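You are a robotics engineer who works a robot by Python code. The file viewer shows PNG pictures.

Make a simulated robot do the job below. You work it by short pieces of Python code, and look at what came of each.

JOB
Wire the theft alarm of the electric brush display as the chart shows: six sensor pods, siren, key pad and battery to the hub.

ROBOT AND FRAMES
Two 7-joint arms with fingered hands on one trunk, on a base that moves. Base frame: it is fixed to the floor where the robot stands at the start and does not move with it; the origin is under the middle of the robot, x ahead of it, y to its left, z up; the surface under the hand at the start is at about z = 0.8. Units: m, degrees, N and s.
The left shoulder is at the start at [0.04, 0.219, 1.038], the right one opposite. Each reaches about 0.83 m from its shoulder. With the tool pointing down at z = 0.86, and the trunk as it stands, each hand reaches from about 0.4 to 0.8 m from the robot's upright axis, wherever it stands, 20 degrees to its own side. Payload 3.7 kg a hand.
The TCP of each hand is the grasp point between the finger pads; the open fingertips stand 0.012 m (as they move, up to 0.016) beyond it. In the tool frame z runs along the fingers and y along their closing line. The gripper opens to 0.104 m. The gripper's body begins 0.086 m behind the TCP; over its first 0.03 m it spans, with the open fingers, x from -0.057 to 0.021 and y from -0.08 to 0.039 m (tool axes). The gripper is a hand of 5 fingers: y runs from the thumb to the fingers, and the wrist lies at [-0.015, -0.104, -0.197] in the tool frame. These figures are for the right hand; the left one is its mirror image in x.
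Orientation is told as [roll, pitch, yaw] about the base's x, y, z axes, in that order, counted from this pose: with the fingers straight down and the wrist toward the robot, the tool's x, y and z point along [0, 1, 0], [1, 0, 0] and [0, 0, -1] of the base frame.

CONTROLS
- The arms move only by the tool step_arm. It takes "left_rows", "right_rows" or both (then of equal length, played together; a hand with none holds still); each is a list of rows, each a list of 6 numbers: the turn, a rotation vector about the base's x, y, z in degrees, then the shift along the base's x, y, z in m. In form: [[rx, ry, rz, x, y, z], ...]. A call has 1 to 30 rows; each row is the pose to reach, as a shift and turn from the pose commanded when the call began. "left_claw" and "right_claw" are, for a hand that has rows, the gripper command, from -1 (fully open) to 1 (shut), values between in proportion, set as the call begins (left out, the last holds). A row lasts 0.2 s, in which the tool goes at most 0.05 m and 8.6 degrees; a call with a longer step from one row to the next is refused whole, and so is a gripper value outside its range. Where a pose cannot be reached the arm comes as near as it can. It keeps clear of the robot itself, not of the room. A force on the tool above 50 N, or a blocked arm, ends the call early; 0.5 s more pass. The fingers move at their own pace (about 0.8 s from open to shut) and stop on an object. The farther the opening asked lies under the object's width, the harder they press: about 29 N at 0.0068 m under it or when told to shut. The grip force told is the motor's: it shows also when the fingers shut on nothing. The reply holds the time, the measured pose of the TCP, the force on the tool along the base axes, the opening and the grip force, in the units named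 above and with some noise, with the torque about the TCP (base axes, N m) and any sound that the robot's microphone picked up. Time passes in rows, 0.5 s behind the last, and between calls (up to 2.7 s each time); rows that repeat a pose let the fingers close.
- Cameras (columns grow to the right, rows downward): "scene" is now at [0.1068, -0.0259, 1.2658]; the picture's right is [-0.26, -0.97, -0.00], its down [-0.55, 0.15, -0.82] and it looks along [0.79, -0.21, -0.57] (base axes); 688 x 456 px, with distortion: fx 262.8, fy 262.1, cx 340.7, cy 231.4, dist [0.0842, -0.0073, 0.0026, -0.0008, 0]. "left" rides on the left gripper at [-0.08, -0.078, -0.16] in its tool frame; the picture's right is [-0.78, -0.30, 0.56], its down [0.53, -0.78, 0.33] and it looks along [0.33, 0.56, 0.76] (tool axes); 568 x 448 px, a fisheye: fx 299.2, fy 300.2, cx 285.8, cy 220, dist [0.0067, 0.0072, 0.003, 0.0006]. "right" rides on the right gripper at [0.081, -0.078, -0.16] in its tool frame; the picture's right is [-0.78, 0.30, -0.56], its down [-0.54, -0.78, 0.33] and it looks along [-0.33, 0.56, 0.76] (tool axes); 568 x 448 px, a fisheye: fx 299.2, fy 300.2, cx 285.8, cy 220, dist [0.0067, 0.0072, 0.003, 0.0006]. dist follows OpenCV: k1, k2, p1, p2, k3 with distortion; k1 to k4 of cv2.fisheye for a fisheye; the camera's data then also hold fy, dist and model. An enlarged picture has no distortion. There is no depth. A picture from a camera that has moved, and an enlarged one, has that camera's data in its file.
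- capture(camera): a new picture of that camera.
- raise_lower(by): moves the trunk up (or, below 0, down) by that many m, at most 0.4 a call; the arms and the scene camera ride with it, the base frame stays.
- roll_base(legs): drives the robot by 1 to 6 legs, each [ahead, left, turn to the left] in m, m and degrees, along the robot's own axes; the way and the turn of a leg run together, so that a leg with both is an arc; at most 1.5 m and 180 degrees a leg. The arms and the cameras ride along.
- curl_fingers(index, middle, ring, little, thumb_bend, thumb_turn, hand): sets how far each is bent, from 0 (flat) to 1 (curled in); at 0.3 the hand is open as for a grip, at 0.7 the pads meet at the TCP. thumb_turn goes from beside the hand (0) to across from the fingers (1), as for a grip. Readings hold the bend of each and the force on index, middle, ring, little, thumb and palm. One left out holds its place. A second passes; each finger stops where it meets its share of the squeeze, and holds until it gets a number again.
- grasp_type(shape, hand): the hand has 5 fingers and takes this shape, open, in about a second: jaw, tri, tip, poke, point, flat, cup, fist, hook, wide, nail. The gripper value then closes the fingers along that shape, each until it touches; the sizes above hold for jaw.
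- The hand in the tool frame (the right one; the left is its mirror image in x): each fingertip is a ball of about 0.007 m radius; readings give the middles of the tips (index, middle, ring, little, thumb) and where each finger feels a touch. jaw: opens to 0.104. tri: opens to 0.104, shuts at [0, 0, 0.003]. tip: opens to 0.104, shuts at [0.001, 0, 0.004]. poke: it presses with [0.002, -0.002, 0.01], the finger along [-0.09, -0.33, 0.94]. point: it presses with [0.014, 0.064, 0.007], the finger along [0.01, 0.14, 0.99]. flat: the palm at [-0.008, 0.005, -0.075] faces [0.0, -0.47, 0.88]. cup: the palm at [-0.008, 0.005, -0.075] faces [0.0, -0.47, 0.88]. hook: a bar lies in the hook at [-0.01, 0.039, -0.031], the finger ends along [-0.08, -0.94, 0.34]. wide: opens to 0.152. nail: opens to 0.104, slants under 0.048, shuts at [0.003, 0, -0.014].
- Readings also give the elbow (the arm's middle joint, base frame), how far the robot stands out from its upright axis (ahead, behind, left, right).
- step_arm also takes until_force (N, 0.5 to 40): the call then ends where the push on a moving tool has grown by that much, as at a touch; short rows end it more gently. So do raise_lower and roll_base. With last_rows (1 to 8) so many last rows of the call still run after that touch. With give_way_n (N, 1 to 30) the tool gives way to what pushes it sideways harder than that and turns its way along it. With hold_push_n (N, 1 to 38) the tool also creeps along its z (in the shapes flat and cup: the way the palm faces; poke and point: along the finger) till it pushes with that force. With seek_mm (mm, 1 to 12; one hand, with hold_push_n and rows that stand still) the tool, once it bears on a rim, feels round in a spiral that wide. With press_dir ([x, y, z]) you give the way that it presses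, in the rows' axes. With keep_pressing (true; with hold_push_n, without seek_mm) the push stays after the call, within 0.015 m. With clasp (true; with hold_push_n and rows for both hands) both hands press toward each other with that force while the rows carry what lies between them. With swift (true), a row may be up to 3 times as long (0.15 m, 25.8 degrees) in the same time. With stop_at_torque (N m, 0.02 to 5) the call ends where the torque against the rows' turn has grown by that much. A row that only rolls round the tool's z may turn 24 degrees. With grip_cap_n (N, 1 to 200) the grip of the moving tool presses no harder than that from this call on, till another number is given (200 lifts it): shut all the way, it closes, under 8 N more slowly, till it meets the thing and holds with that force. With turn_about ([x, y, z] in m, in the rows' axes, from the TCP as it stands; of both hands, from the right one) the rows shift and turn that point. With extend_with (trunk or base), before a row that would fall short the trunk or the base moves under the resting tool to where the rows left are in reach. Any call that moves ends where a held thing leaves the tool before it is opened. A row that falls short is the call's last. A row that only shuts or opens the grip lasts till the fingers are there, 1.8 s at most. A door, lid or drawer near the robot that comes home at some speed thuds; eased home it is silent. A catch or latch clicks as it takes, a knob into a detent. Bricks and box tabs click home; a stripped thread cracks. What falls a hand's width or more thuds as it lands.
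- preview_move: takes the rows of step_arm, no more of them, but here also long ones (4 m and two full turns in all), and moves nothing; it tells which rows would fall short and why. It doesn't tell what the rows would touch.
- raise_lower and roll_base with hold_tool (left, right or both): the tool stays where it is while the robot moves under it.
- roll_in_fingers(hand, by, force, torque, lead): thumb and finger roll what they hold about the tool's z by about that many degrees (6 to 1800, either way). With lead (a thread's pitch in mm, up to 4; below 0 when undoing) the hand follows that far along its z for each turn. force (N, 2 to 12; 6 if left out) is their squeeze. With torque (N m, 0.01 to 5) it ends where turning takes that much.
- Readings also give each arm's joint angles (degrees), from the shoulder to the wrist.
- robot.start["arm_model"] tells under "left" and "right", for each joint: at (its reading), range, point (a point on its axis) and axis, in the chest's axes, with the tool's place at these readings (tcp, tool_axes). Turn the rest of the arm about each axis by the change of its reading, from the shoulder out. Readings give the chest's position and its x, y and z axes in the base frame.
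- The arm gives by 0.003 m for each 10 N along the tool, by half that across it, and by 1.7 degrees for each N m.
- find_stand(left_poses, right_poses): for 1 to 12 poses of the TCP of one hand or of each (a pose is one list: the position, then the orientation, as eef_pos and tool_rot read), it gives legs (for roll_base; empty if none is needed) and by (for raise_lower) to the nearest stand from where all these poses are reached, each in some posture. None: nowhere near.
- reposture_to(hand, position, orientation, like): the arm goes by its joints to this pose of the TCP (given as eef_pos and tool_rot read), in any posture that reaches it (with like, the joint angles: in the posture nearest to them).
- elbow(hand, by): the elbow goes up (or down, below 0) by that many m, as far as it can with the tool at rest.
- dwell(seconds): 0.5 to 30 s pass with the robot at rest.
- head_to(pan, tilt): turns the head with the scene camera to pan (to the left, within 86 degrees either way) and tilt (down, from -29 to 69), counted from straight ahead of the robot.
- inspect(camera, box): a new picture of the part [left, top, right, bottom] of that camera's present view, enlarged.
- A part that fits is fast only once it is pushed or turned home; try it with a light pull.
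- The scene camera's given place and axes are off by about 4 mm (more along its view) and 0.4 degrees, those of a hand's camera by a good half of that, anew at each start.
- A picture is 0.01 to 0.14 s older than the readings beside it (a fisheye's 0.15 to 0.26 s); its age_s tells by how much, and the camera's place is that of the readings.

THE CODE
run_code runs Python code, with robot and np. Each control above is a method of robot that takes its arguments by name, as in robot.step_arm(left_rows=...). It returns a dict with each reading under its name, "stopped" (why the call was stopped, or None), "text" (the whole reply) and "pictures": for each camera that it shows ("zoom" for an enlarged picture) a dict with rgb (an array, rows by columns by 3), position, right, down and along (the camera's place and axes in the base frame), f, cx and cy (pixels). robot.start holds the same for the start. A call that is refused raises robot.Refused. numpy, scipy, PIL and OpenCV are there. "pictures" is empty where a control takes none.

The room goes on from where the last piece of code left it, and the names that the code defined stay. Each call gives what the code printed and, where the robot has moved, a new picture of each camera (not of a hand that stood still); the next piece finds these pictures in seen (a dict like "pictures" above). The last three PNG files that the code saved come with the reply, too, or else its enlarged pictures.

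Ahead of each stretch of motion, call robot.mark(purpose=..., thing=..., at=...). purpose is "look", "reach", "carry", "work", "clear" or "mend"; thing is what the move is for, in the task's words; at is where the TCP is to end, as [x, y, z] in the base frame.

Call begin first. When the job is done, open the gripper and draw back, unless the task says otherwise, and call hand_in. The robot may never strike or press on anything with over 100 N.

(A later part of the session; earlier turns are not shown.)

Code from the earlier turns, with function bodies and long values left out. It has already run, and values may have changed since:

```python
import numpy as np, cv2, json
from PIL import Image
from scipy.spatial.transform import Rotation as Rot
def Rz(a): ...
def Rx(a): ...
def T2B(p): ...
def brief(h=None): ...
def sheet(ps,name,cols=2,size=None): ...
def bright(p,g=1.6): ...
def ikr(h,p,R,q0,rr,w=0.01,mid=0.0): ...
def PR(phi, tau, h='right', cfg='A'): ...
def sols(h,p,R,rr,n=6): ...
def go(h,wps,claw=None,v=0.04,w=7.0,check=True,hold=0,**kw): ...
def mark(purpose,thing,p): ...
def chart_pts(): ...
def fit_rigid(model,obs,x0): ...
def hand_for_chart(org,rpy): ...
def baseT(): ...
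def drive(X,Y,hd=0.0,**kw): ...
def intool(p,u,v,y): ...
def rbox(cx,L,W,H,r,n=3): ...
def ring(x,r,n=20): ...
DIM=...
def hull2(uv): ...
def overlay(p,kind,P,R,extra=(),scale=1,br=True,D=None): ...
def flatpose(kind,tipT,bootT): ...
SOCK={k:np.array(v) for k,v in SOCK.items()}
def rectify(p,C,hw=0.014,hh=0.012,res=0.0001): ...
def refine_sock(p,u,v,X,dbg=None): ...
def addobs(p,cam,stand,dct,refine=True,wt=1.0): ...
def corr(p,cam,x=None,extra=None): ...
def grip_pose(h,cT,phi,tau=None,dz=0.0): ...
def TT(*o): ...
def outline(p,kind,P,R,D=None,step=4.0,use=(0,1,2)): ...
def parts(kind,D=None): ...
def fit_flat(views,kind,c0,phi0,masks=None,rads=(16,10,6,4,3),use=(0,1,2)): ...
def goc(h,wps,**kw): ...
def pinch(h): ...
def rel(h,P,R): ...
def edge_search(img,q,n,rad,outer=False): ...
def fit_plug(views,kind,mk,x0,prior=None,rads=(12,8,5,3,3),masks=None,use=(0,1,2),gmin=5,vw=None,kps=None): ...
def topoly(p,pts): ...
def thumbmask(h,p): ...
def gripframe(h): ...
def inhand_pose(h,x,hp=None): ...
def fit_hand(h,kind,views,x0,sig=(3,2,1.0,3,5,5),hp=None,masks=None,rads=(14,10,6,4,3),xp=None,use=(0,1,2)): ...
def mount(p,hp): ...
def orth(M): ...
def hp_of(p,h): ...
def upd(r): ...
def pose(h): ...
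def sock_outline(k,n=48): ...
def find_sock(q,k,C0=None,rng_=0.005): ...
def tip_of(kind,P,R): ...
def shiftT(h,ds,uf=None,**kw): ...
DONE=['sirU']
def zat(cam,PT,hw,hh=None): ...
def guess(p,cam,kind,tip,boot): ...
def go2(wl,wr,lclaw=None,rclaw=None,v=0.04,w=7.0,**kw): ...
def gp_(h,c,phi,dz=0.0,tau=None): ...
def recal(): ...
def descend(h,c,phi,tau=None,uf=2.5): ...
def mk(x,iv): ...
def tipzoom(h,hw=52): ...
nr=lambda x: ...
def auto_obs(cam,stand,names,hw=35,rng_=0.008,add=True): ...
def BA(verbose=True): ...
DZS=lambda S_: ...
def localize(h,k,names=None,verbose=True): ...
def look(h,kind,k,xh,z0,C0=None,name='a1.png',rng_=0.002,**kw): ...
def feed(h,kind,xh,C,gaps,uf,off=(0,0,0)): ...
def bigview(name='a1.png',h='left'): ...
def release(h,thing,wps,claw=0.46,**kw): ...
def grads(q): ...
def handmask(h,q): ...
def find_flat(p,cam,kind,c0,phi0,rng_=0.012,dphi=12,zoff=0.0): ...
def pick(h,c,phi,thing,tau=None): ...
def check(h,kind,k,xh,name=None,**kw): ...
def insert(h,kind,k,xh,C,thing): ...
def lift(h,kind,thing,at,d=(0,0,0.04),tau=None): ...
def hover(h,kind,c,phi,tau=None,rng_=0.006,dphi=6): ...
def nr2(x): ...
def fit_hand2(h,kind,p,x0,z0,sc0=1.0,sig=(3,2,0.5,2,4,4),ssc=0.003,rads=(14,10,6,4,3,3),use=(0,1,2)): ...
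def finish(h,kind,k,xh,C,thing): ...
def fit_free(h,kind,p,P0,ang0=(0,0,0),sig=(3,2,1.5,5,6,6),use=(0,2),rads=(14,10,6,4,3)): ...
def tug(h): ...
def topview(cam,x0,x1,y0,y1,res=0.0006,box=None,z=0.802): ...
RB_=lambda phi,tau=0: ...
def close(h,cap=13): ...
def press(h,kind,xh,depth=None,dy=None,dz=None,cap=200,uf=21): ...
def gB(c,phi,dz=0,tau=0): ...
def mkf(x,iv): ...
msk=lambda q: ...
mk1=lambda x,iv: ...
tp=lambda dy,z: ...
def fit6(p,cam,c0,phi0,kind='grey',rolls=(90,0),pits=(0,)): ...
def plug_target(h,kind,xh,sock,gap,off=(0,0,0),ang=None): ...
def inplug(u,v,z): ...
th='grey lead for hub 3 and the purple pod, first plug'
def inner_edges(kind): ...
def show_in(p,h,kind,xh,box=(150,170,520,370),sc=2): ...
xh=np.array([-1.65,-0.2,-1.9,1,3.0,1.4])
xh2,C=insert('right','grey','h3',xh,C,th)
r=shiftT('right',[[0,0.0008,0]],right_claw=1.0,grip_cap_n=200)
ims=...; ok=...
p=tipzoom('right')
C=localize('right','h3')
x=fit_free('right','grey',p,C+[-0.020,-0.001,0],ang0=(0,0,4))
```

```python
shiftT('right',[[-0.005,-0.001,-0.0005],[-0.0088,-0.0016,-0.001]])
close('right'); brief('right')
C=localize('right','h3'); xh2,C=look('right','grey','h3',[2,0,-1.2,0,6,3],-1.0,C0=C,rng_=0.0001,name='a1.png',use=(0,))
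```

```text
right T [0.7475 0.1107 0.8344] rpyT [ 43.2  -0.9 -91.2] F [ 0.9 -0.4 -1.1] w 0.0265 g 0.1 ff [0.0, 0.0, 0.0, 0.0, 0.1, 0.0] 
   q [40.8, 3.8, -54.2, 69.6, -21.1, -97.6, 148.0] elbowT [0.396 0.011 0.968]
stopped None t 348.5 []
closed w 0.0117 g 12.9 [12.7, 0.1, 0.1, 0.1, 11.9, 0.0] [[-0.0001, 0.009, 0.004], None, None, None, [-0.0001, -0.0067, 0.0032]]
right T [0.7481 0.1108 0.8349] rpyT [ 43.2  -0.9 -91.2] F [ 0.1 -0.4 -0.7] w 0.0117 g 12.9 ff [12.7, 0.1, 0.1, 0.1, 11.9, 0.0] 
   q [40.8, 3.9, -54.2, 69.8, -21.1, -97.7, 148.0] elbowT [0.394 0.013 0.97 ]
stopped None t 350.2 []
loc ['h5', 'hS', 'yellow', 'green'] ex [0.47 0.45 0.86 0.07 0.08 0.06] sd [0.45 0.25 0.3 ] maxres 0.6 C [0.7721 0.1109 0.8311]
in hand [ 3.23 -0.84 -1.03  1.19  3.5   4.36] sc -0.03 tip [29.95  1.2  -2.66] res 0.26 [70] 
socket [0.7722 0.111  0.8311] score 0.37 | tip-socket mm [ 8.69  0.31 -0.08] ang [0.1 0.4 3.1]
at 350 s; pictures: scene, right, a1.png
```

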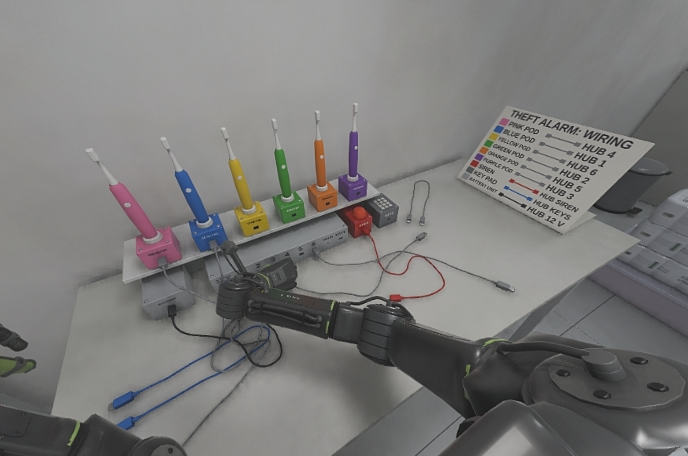

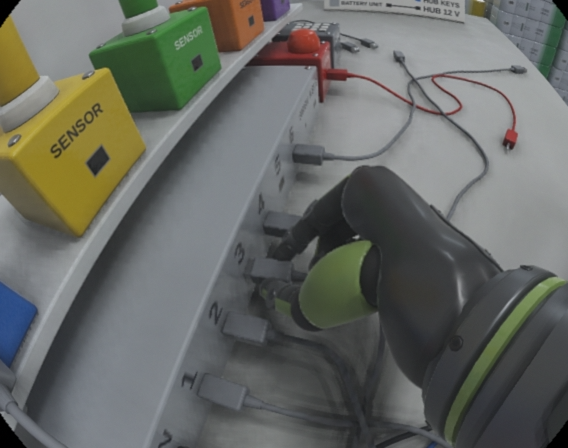

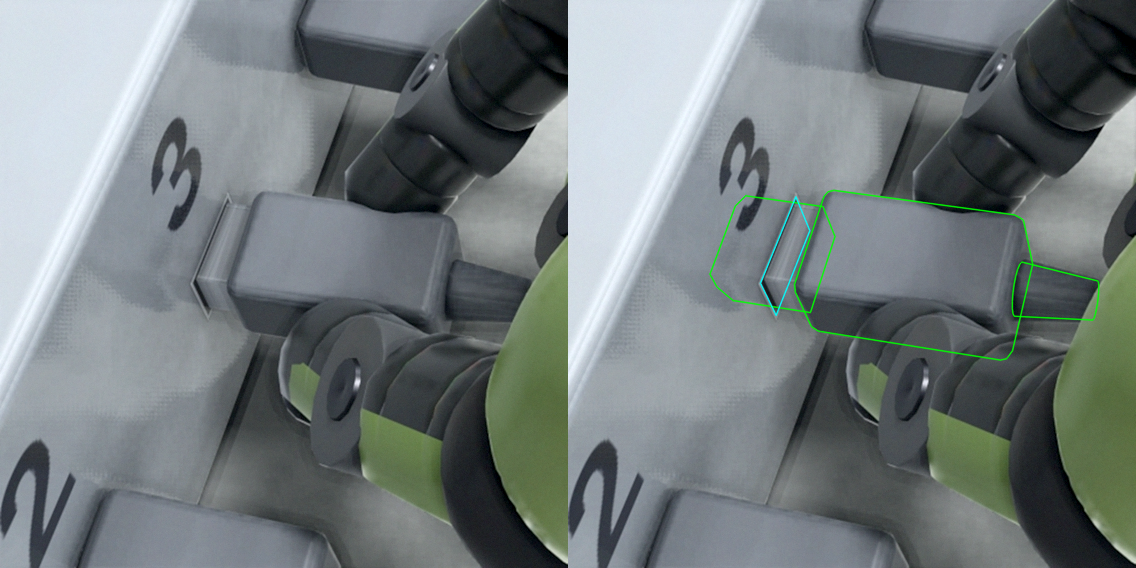

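```python
def press2(h,tot,dy,dz,rz=0,uf=21):
    xs=[0.0]+list(np.arange(0.002,tot-0.001,0.002))+[tot]
    rows=[[0,0,float(rz)]+[float(t) for t in T2B([x_,dy,dz])] for x_ in xs]
    r=upd(robot.step_arm(**{h+'_rows':rows},until_force=uf,grip_cap_n=200)); brief(h); press.p=tipzoom(h)
    return 'snap' in str(r.get('heard'))
mark('work',th,pose('right')[0]+T2B([0.005,0,0]))
ok=False
if press2('right',0.0043+0.007,0.0014,-0.0008,rz=-4):
    ok=tug('right'); ims=[bright(tug.p)]
else: ims=[bright(press.p)]
print(ok); sheet(ims,'a1.png',cols=1)
if ok: DONE.append('h3')
```

```text
right T [0.7553 0.1137 0.8354] rpyT [ 42.8  -1.  -95.5] F [-11.6  -0.5   2.5] w 0.0097 g 29.3 ff [28.4, 0.0, 0.0, 0.0, 27.9, 0.0] 
   q [43.1, 0.0, -52.8, 62.3, -21.8, -98.3, 150.2] elbowT [0.406 0.03  0.977]
stopped None t 352.1 ['heard: snap']
right T [0.7507 0.1131 0.8332] rpyT [ 43.1  -1.  -95.1] F [2.6 0.3 1.1] w 0.0097 g 29.1 ff [26.0, 0.0, 0.0, 0.0, 26.2, 0.0] 
   q [42.9, 1.2, -54.5, 64.6, -20.7, -99.4, 151.0] elbowT [0.406 0.025 0.975]
stopped None t 352.9 []
pull [1.8197 0.3387 0.74  ]
True
at 353 s; pictures: scene, right, a1.png
```

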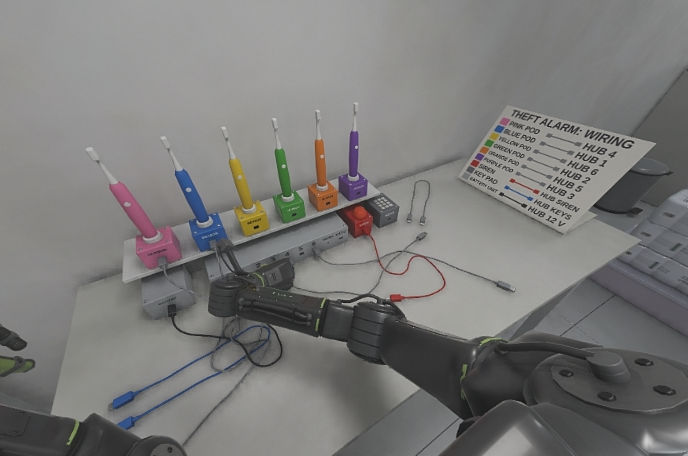

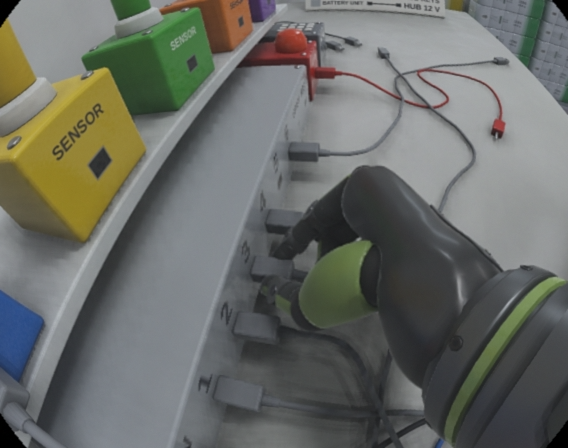

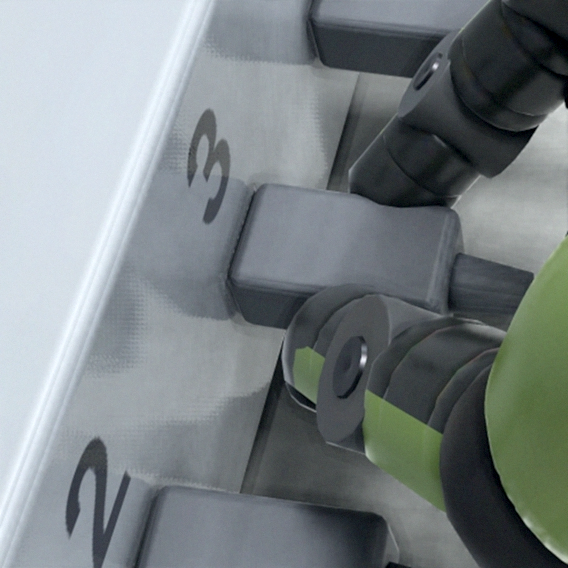

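```python
w0=release('right',th,None)
go('right',w0+[gp_('right',[0.64,0.05],35,0.12),gp_('right',[0.58,-0.02],85,0.14)]); brief('right')
im=topview('scene',0.33,0.95,-0.62,0.30,res=0.0007); Image.fromarray(im).save('a1.png')
```

```text
right T [ 0.5801 -0.0195  0.9527] rpyT [40.4  0.1 -5.2] F [0.6 0.4 0.3] w 0.0296 g 0.0 ff [0.0, 0.1, 0.1, 0.0, 0.0, 0.1] 
   q [31.4, 83.4, -49.1, 119.5, 76.1, -25.1, 54.7] elbowT [ 0.22  -0.301  1.162]
stopped None t 358.6 []
at 359 s; pictures: scene, right, a1.png
```

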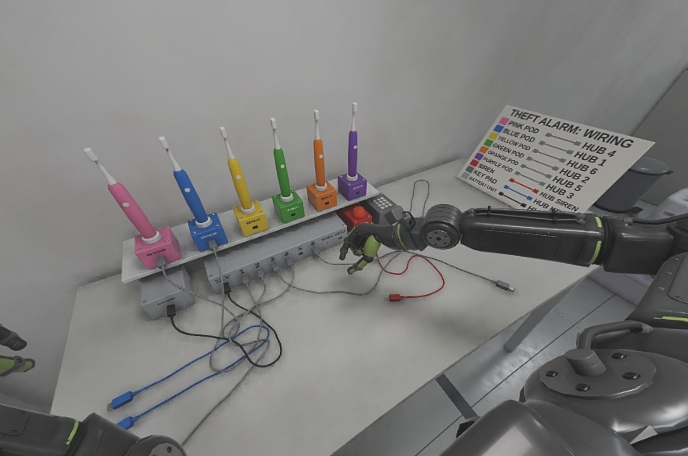

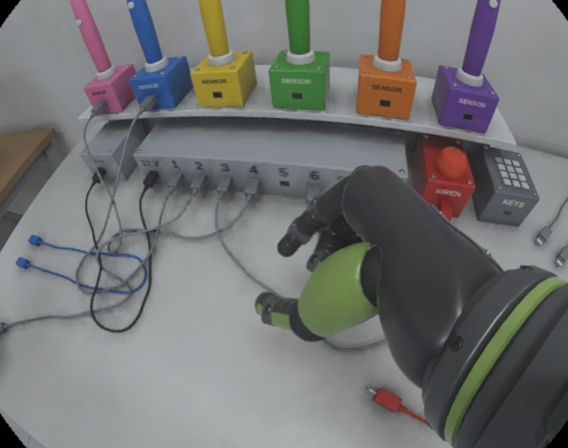

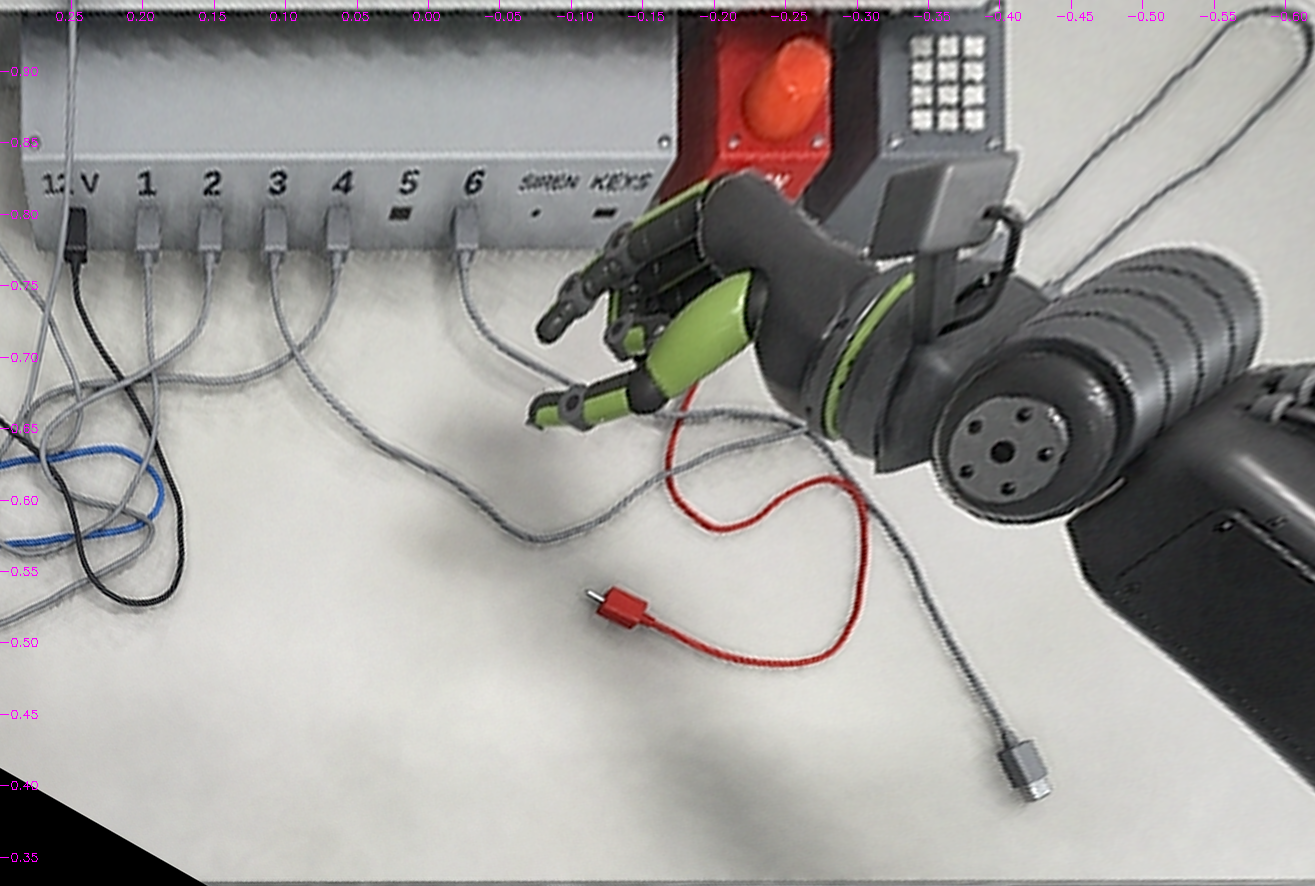

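```python
def press(h,kind,xh,depth=None,dy=None,dz=None,cap=200,uf=21,rz=None):
    tl=DIM[kind]['tl']; depth=look.err[0]/1e3 if depth is None else depth
    if dy is None: dy=np.clip(-(look.err[1]/1e3-0.027*np.radians(look.ang[2])),-0.002,0.002)*0.9
    if dz is None: dz=np.clip(-(look.err[2]/1e3+0.027*np.radians(look.ang[1])),-0.002,0.002)*0.7
    if rz is None: rz=-np.clip(0.7*look.ang[2]+(1.5 if h=='right' else -1.5),-5,5)
    tot=tl-depth+0.0068; print('press',round(tot,4),round(dy,4),round(dz,4),round(rz,1))
    return press2(h,tot,dy,dz,rz,uf)
th='siren lead, second plug'
mark('reach',th,gp_('right',[0.52,-0.135],65,0)[0])
drive(0.14,0.08)
o1=zat('right',[0.52,-0.135,0.806],45); s1=zat('scene',[0.52,-0.135,0.806],24,17); sheet([bright(o1),bright(s1)],'a1.png')
```

```text
base [ 0.1394  0.083  -0.1   ] None
at 361 s; pictures: scene, right, left, a1.png
```

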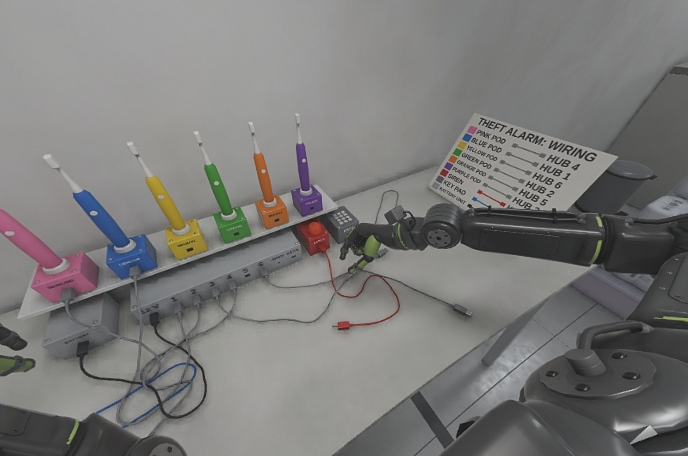

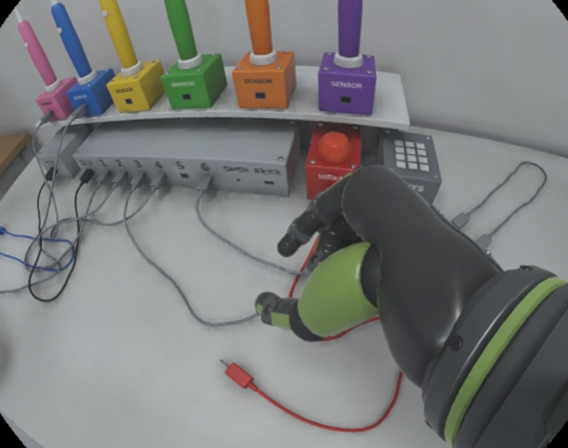

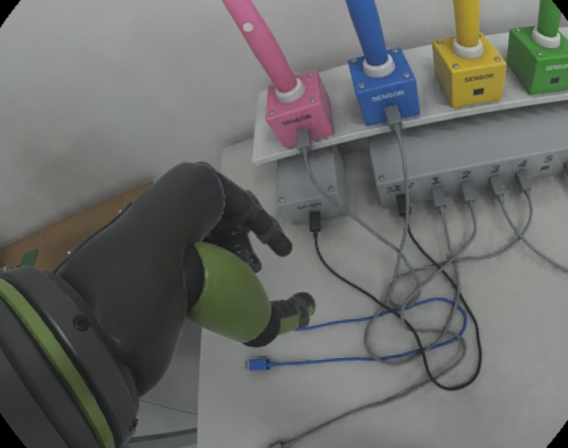

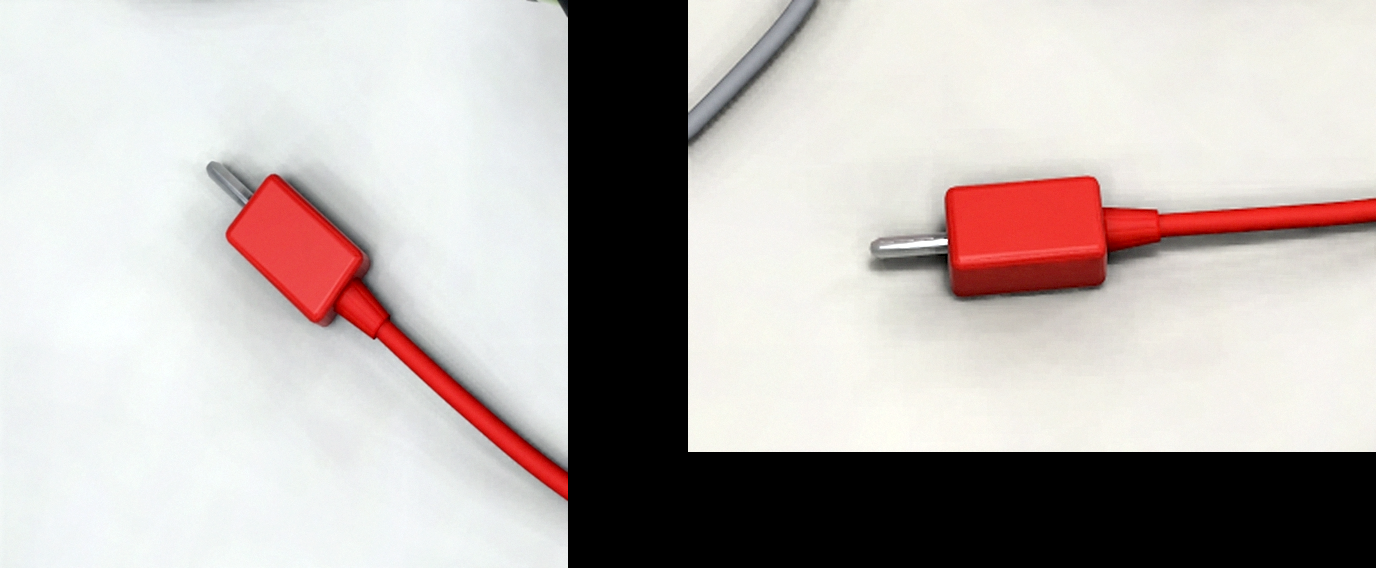

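```python
c,phi=guess(o1,'right','red',(210,163),(383,327)); c,phi=find_flat(o1,'right','red',c,phi,rng_=0.004,dphi=6)
go('right',[gp_('right',c,phi,0.06),gp_('right',c,phi,0.022)],hold=1); brief('right')
c,phi=hover('right','red',c,phi); i1=find_flat.im; S_=SOCK['hS']
ims=[i1]
if find_flat.sc>0.25 and pick('right',c-Rz(phi)@[0.001,0,0],phi,th):
    xh=lift('right','red',th,T2B([0.755,S_[1],0.835]),d=(0.015,0.015,0.045)); ims.append(lift.im)
sheet(ims,'a1.png')
```

```text
flat [ 0.5205 -0.1323  0.806 ] 64.3 score 0.62
right T [ 0.5185 -0.1335  0.8362] rpyT [ 39.9  -0.3 -25.5] F [-0.8  0.8  0.4] w 0.0296 g 0.0 ff [0.0, 0.0, 0.1, 0.1, 0.0, 0.0] 
   q [-5.2, 67.6, -38.4, 129.8, -5.3, -40.8, 120.3] elbowT [ 0.185 -0.428  1.065]
stopped None t 363.0 []
flat [ 0.522  -0.1333  0.806 ] 64.8 score 0.47
right T [ 0.5225 -0.1373  0.8117] rpyT [ 40.    0.4 -25.5] F [ 0.1 -0.9  0.9] w 0.03 g 0.0 ff [0.0, 0.1, 0.1, 0.0, 1.0, 0.0] 
   q [-5.7, 65.0, -38.9, 124.9, -6.5, -37.3, 119.7] elbowT [ 0.18  -0.419  1.055]
stopped stopped in row 6 (right hand): the force on the tool changed by as much as was asked; the commanded pose now lies on the row's line, as far along as the tool got t 365.0 []
pinch [ 0.5236 -0.1349  0.8087] [None, None, None, None, [-0.0048, -0.0247, 0.0123]]
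closed w 0.0116 g 5.7 [5.6, 0.1, 0.0, 0.0, 5.6, 0.0] [[0.001, 0.0079, 0.004], None, None, None, [-0.0002, -0.0074, 0.0029]]
right T [ 0.5386 -0.1226  0.8594] rpyT [ 39.9   0.2 -25.5] F [-0.3  0.3 -0.7] w 0.0116 g 6.3 ff [5.6, 0.1, 0.0, 0.0, 5.6, 0.0] 
   q [1.8, 65.9, -39.4, 130.9, 3.6, -45.1, 114.2] elbowT [ 0.203 -0.42   1.058]
stopped None t 368.1 []
in hand [ 1.61 -0.32 -1.86 -1.11 -1.35 -1.83] sc 0.1 tip [29.39 -1.2  -1.2 ] res 0.34 [148]
at 368 s; pictures: scene, right, a1.png
```

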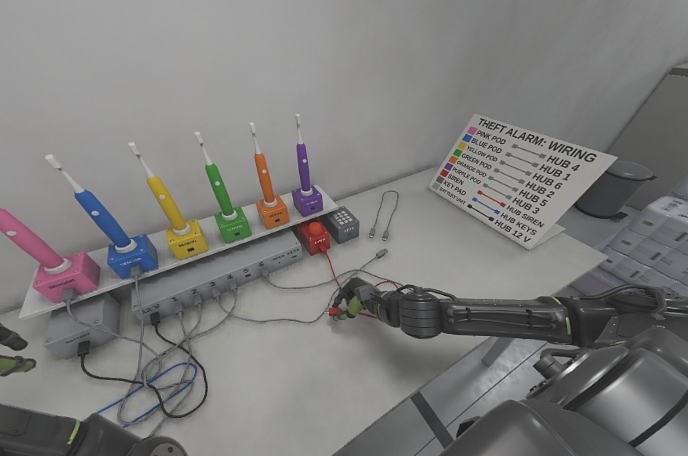

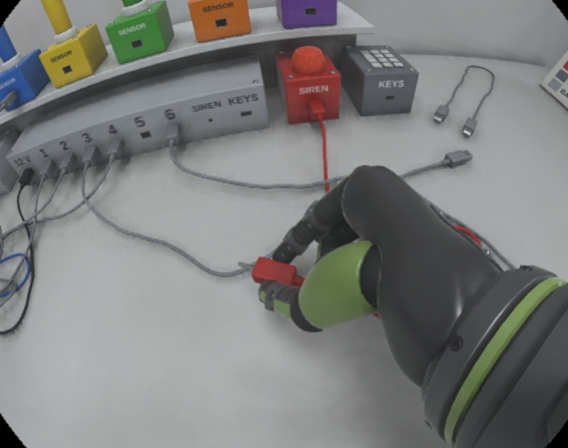

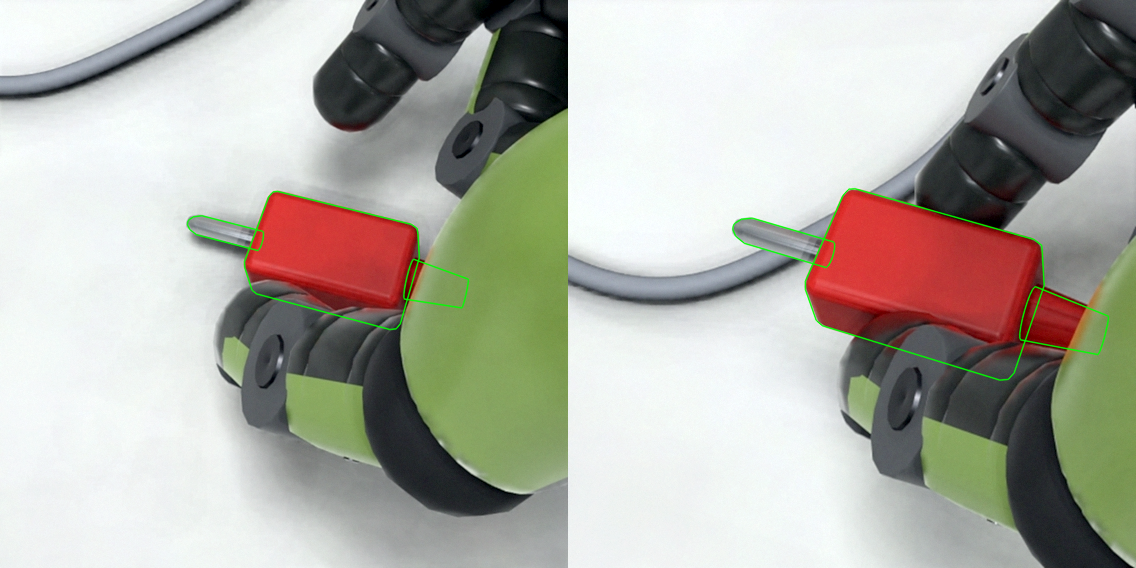

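```python
x_=nr(xh)
wps=[plug_target('right','red',x_,S_,0.12,off=(0,-0.02,0.04),ang=(0,0,30)),plug_target('right','red',x_,S_,0.04),plug_target('right','red',x_,S_,0.008)]
go('right',wps,hold=2,claw=1.0,grip_cap_n=14); brief('right')
xh0=xh.copy(); xh,C=check('right','red','hS',xh,name='a1.png')
```

```text
right T [ 0.7329 -0.0607  0.8358] rpyT [ 38.7   0.  -88. ] F [ 0.1 -0.4 -0.5] w 0.0116 g 5.8 ff [5.5, 0.0, 0.0, 0.0, 5.4, 0.0] 
   q [34.3, 5.1, -44.8, 78.7, -24.9, -97.3, 135.7] elbowT [ 0.368 -0.154  0.944]
stopped None t 371.8 []
loc ['h5', 'hS', 'hK', 'orange', 'purple'] ex [-0.47  1.    0.45  0.08  0.05  0.01] sd [0.34 0.21 0.26] maxres 0.8 C [ 0.7734 -0.0631  0.8315]
in hand [ 1.65 -0.57 -2.17 -0.82 -1.23  0.45] sc -0.23 tip [29.44 -0.35 -1.57] res 0.37 [146] 
socket [ 0.7734 -0.0632  0.8315] score 0.72 | tip-socket mm [-8.64  3.34 -1.01] ang [-0.8  0.   2.5]
at 372 s; pictures: scene, right, a1.png
```

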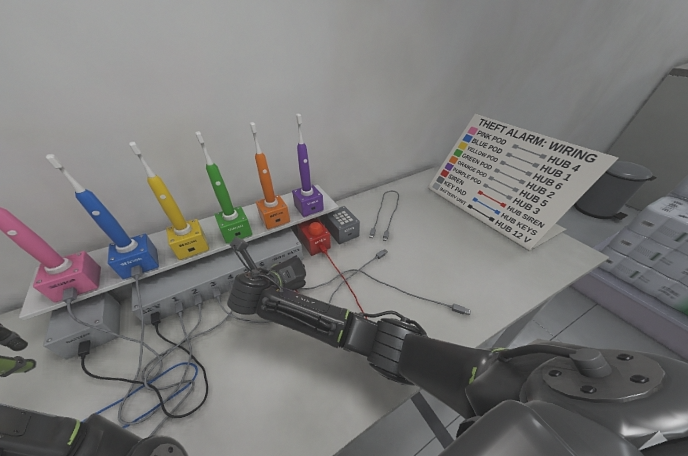

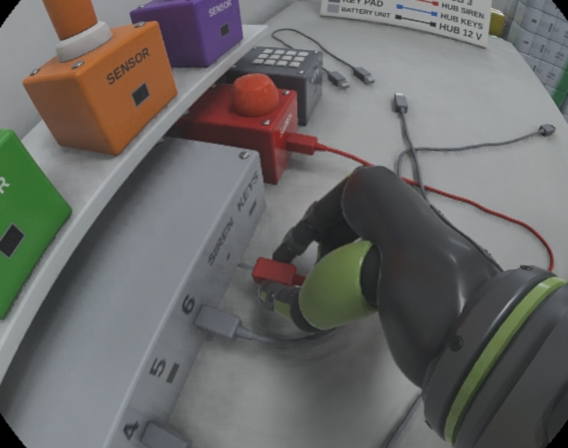

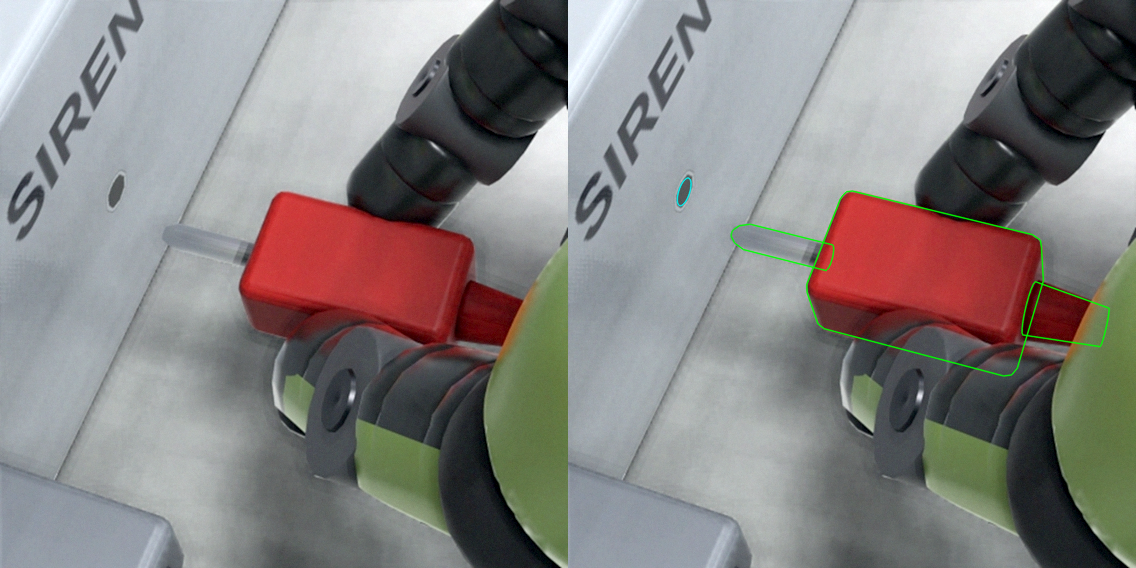

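```python
mark('work',th,plug_target('right','red',nr(xh),C,-0.0139)[0])
feed('right','red',xh,C,[0.006,0.003,0.003,0.003],5)
xh,C=check('right','red','hS',xh,name='a1.png')
```

```text
right T [ 0.738  -0.0628  0.8347] rpyT [ 38.5   0.1 -90.5] F [-0.7  0.4 -1. ] w 0.0119 g 6.7 ff [5.5, 0.1, 0.1, 0.1, 5.6, 0.1] 
   q [35.5, 3.7, -44.0, 75.6, -25.6, -97.7, 137.1] elbowT [ 0.379 -0.146  0.947]
stopped None t 372.7 []
heard None
loc ['h5', 'hK', 'orange', 'purple'] ex [-0.87 -0.8   0.4   0.    0.04 -0.03] sd [0.33 0.23 0.27] maxres 0.2 C [ 0.7733 -0.0609  0.8314]
in hand [ 1.68 -0.64 -2.3  -0.91 -1.48  0.52] sc -0.16 tip [29.47 -0.38 -1.59] res 0.32 [138] 
socket [ 0.7733 -0.0611  0.8314] score 0.71 | tip-socket mm [-3.36 -2.34 -2.15] ang [-0.8 -0.  -0. ]
at 373 s; pictures: scene, right, a1.png
```

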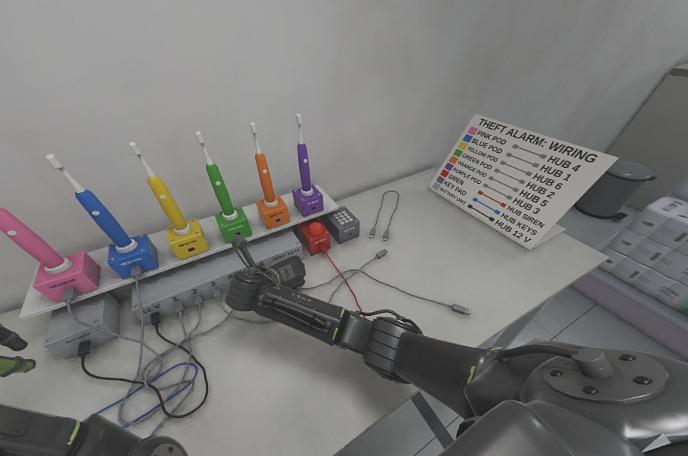

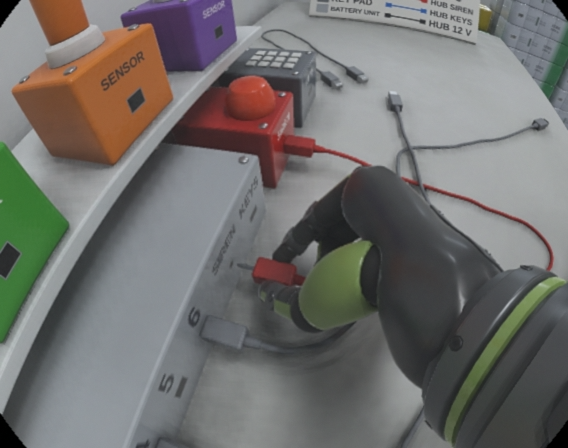

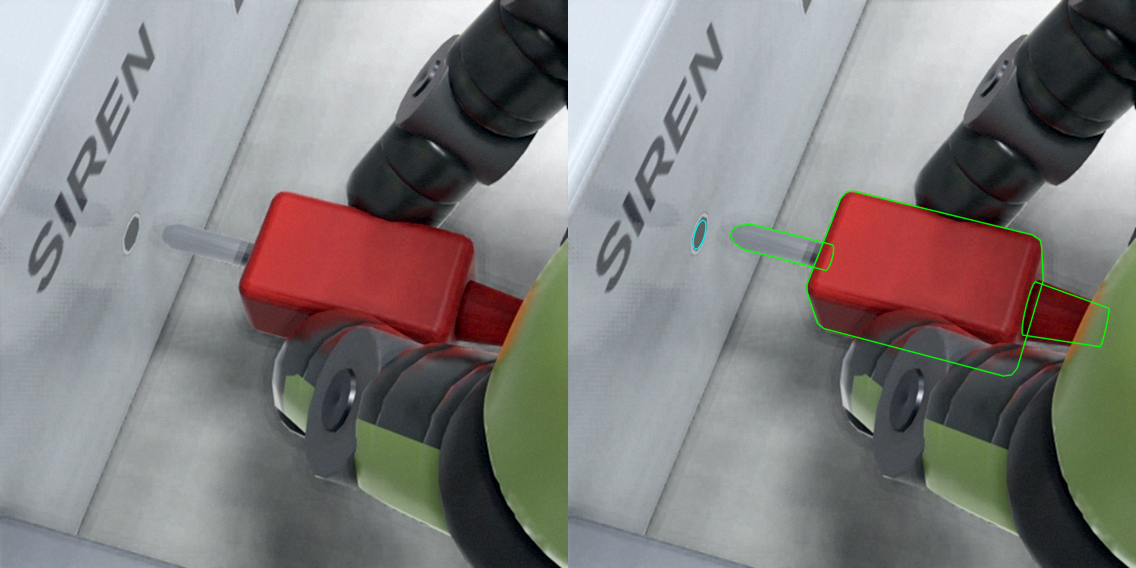

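```python
feed('right','red',xh,C,[0.002,0.002,0.002],5,off=(0,-0.0003,-0.0003))
xh,C=check('right','red','hS',xh,name='a1.png')
```

```text
right T [ 0.7386 -0.0611  0.8372] rpyT [ 38.6   0.1 -90.6] F [-0.3  0.5 -0.8] w 0.0119 g 5.8 ff [5.6, 0.0, 0.0, 0.0, 5.5, 0.1] 
   q [35.9, 3.3, -44.0, 75.1, -25.6, -97.8, 136.9] elbowT [ 0.38  -0.144  0.951]
stopped None t 373.5 []
heard None
loc ['h5', 'hK', 'orange', 'purple'] ex [ 0.98 -0.21  0.9   0.05  0.02  0.07] sd [0.33 0.24 0.27] maxres 0.3 C [ 0.7714 -0.0622  0.8309]
in hand [ 1.7  -0.6  -2.26 -0.68 -1.9   0.71] sc -0.21 tip [29.48 -0.25 -1.33] res 0.3 [135] 
socket [ 0.7716 -0.0628  0.8309] score 0.66 | tip-socket mm [-1.1   1.16  1.1 ] ang [-0.6 -0.5  0.2]
at 374 s; pictures: scene, a1.png
```

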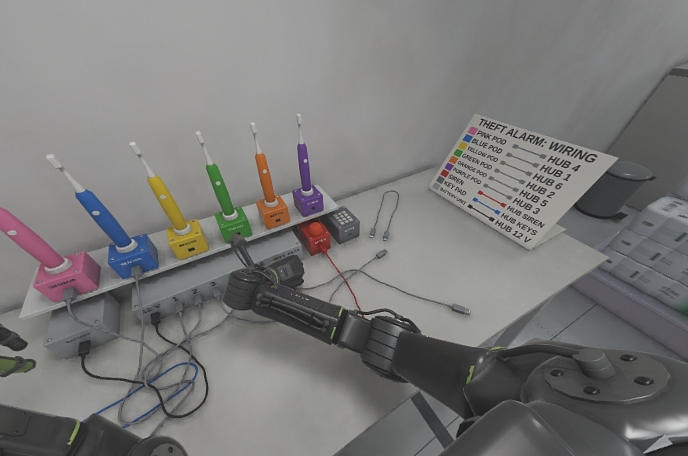

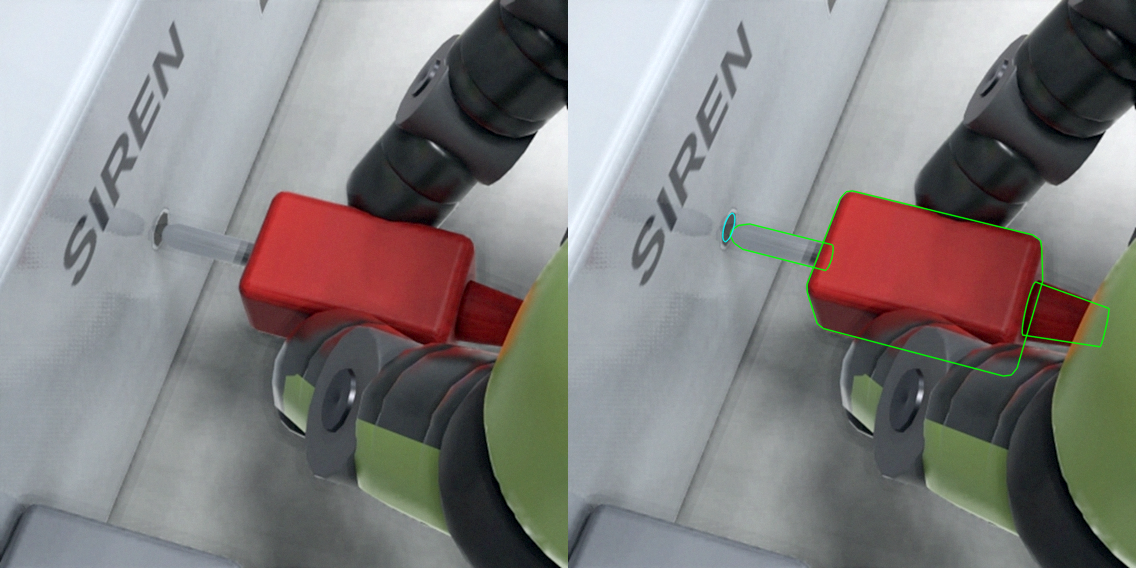

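```python
ok=finish('right','red','hS',xh,C+[0,0.0004,0.0004],th); sheet(finish.ims,'a1.png')
```

```text
right T [ 0.7448 -0.0629  0.8362] rpyT [ 38.3  -0.4 -90.5] F [-1.  -0.3 -0.5] w 0.0119 g 6.3 ff [5.7, 0.0, 0.0, 0.0, 5.5, 0.0] 
   q [36.8, 2.8, -43.8, 73.2, -25.5, -97.1, 136.7] elbowT [ 0.38  -0.137  0.955]
stopped None t 374.9 []
heard None
loc ['h5', 'hK', 'orange', 'purple'] ex [-0.68  1.14  0.99  0.06  0.05  0.02] sd [0.33 0.23 0.27] maxres 0.3 C [ 0.7736 -0.0631  0.8309]
in hand [ 1.51 -0.69 -2.47 -0.39 -0.07 -0.18] sc -0.18 tip [29.31 -0.78 -2.44] res 0.23 [87] 
socket [ 0.7737 -0.0633  0.8309] score 0.46 | tip-socket mm [ 2.77 -0.71 -1.17] ang [-0.8  1.7 -0.7]
press 0.0179 0.0003 0.0003 -1.0
right T [ 0.7568 -0.0629  0.8355] rpyT [ 37.9  -0.2 -92.1] F [-15.9   0.1   1.2] w 0.0086 g 28.8 ff [28.4, 0.1, 0.0, 0.0, 29.6, 0.0] 
   q [39.5, 0.6, -42.6, 66.9, -25.3, -95.5, 137.5] elbowT [ 0.393 -0.129  0.964]
stopped None t 377.3 ['heard: snap']
right T [ 0.7523 -0.0623  0.8358] rpyT [ 38.3  -0.  -91.6] F [ 3.8  0.2 -1.2] w 0.0095 g 29.1 ff [19.8, 0.1, 0.0, 0.0, 20.5, 0.0] 
   q [38.6, 2.0, -44.1, 70.0, -24.6, -96.7, 138.1] elbowT [ 0.39  -0.135  0.96 ]
stopped None t 378.5 []
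pull [ 2.7081  0.3497 -2.27  ]
OK True
at 378 s; pictures: scene, right, a1.png
```

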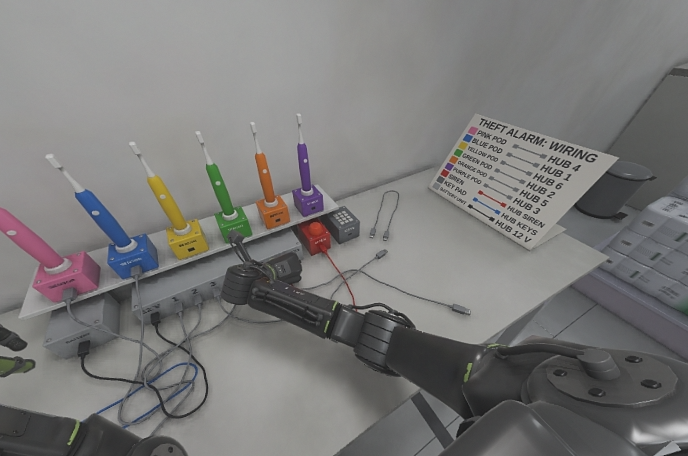

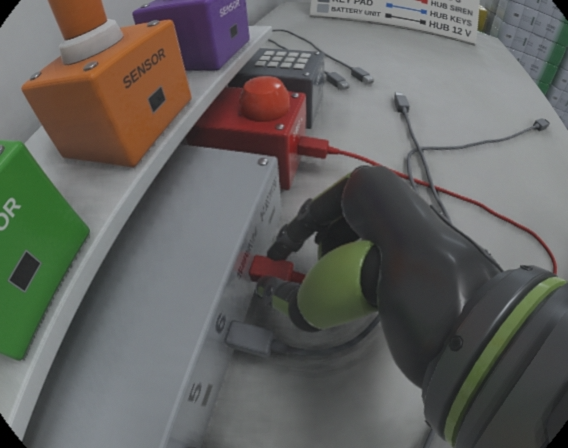

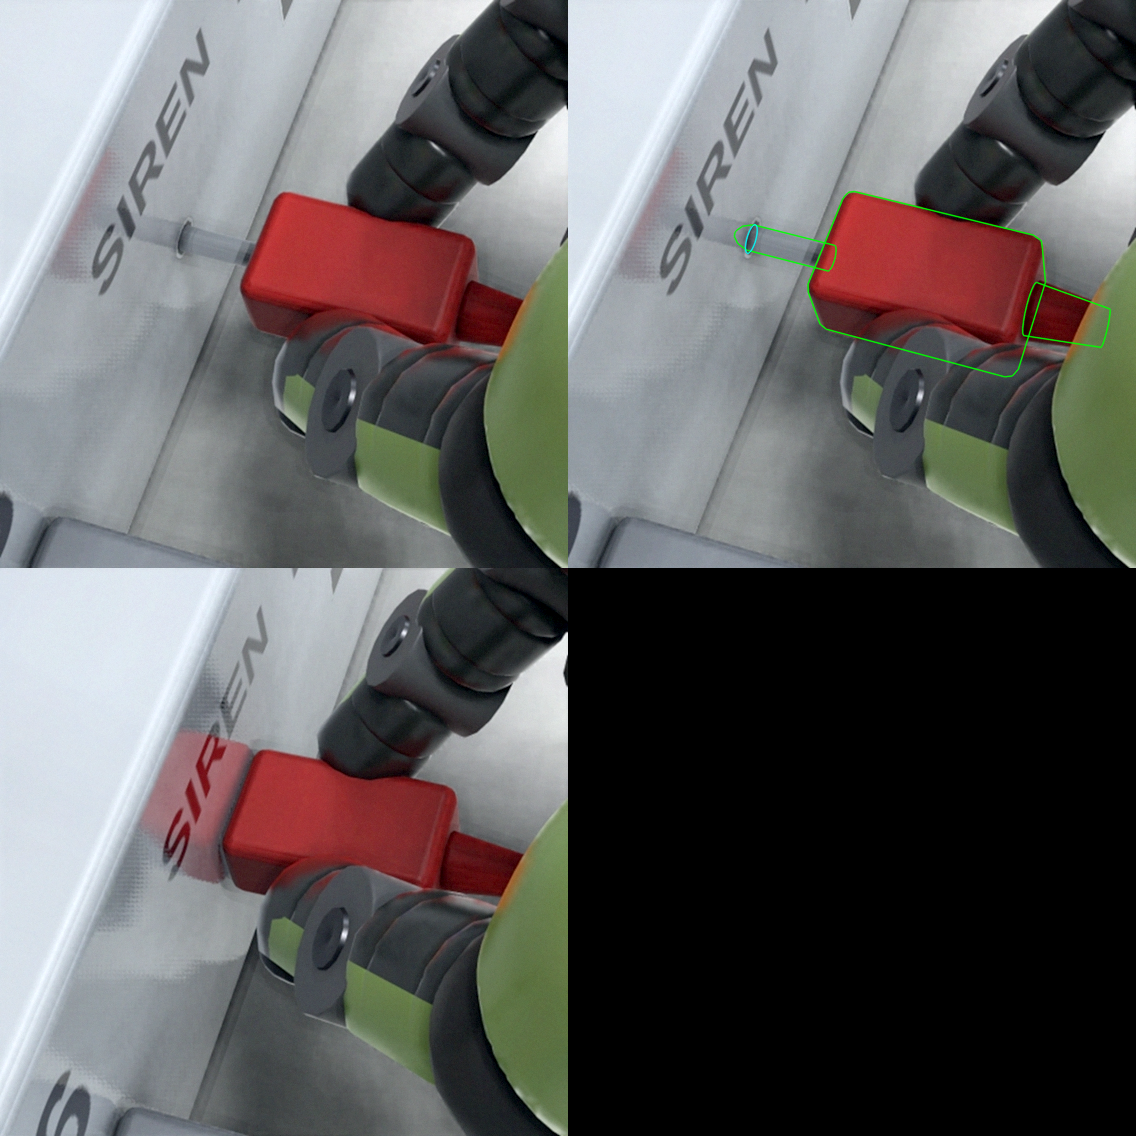

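```python
w0=release('right',th,None)
go('right',w0+[gp_('right',[0.65,-0.11],40,0.13),gp_('right',[0.63,-0.17],105,0.14)]); brief('right')
th='grey lead for hub 3 and the purple pod, second plug'
mark('reach',th,gp_('left',[0.68,-0.36],-60,0)[0])
drive(0.14,-0.30)
ss=[zat('scene',P_,26,18) for P_ in ([0.68,-0.36,0.806],[0.41,-0.415,0.806],[0.75,-0.40,0.806])]+[zat('right',[0.745,-0.40,0.806],55)]
sheet([bright(s) for s in ss],'a1.png')
im=topview('scene',0.33,0.85,-0.62,0.15,res=0.0006); Image.fromarray(im).save('a2.png')
```

```text
right T [ 0.6313 -0.1736  0.9528] rpyT [40.5 -0.2 15.1] F [-0.  -0.3  0.3] w 0.0297 g 0.0 ff [0.0, 0.0, 0.0, 0.1, 0.0, 0.1] 
   q [32.9, 61.6, -32.3, 94.9, 102.3, -54.7, 8.0] elbowT [ 0.283 -0.412  1.073]
stopped None t 385.1 []
base [ 0.1439 -0.297   0.3   ] None
at 388 s; pictures: scene, right, left, a1.png, a2.png
```

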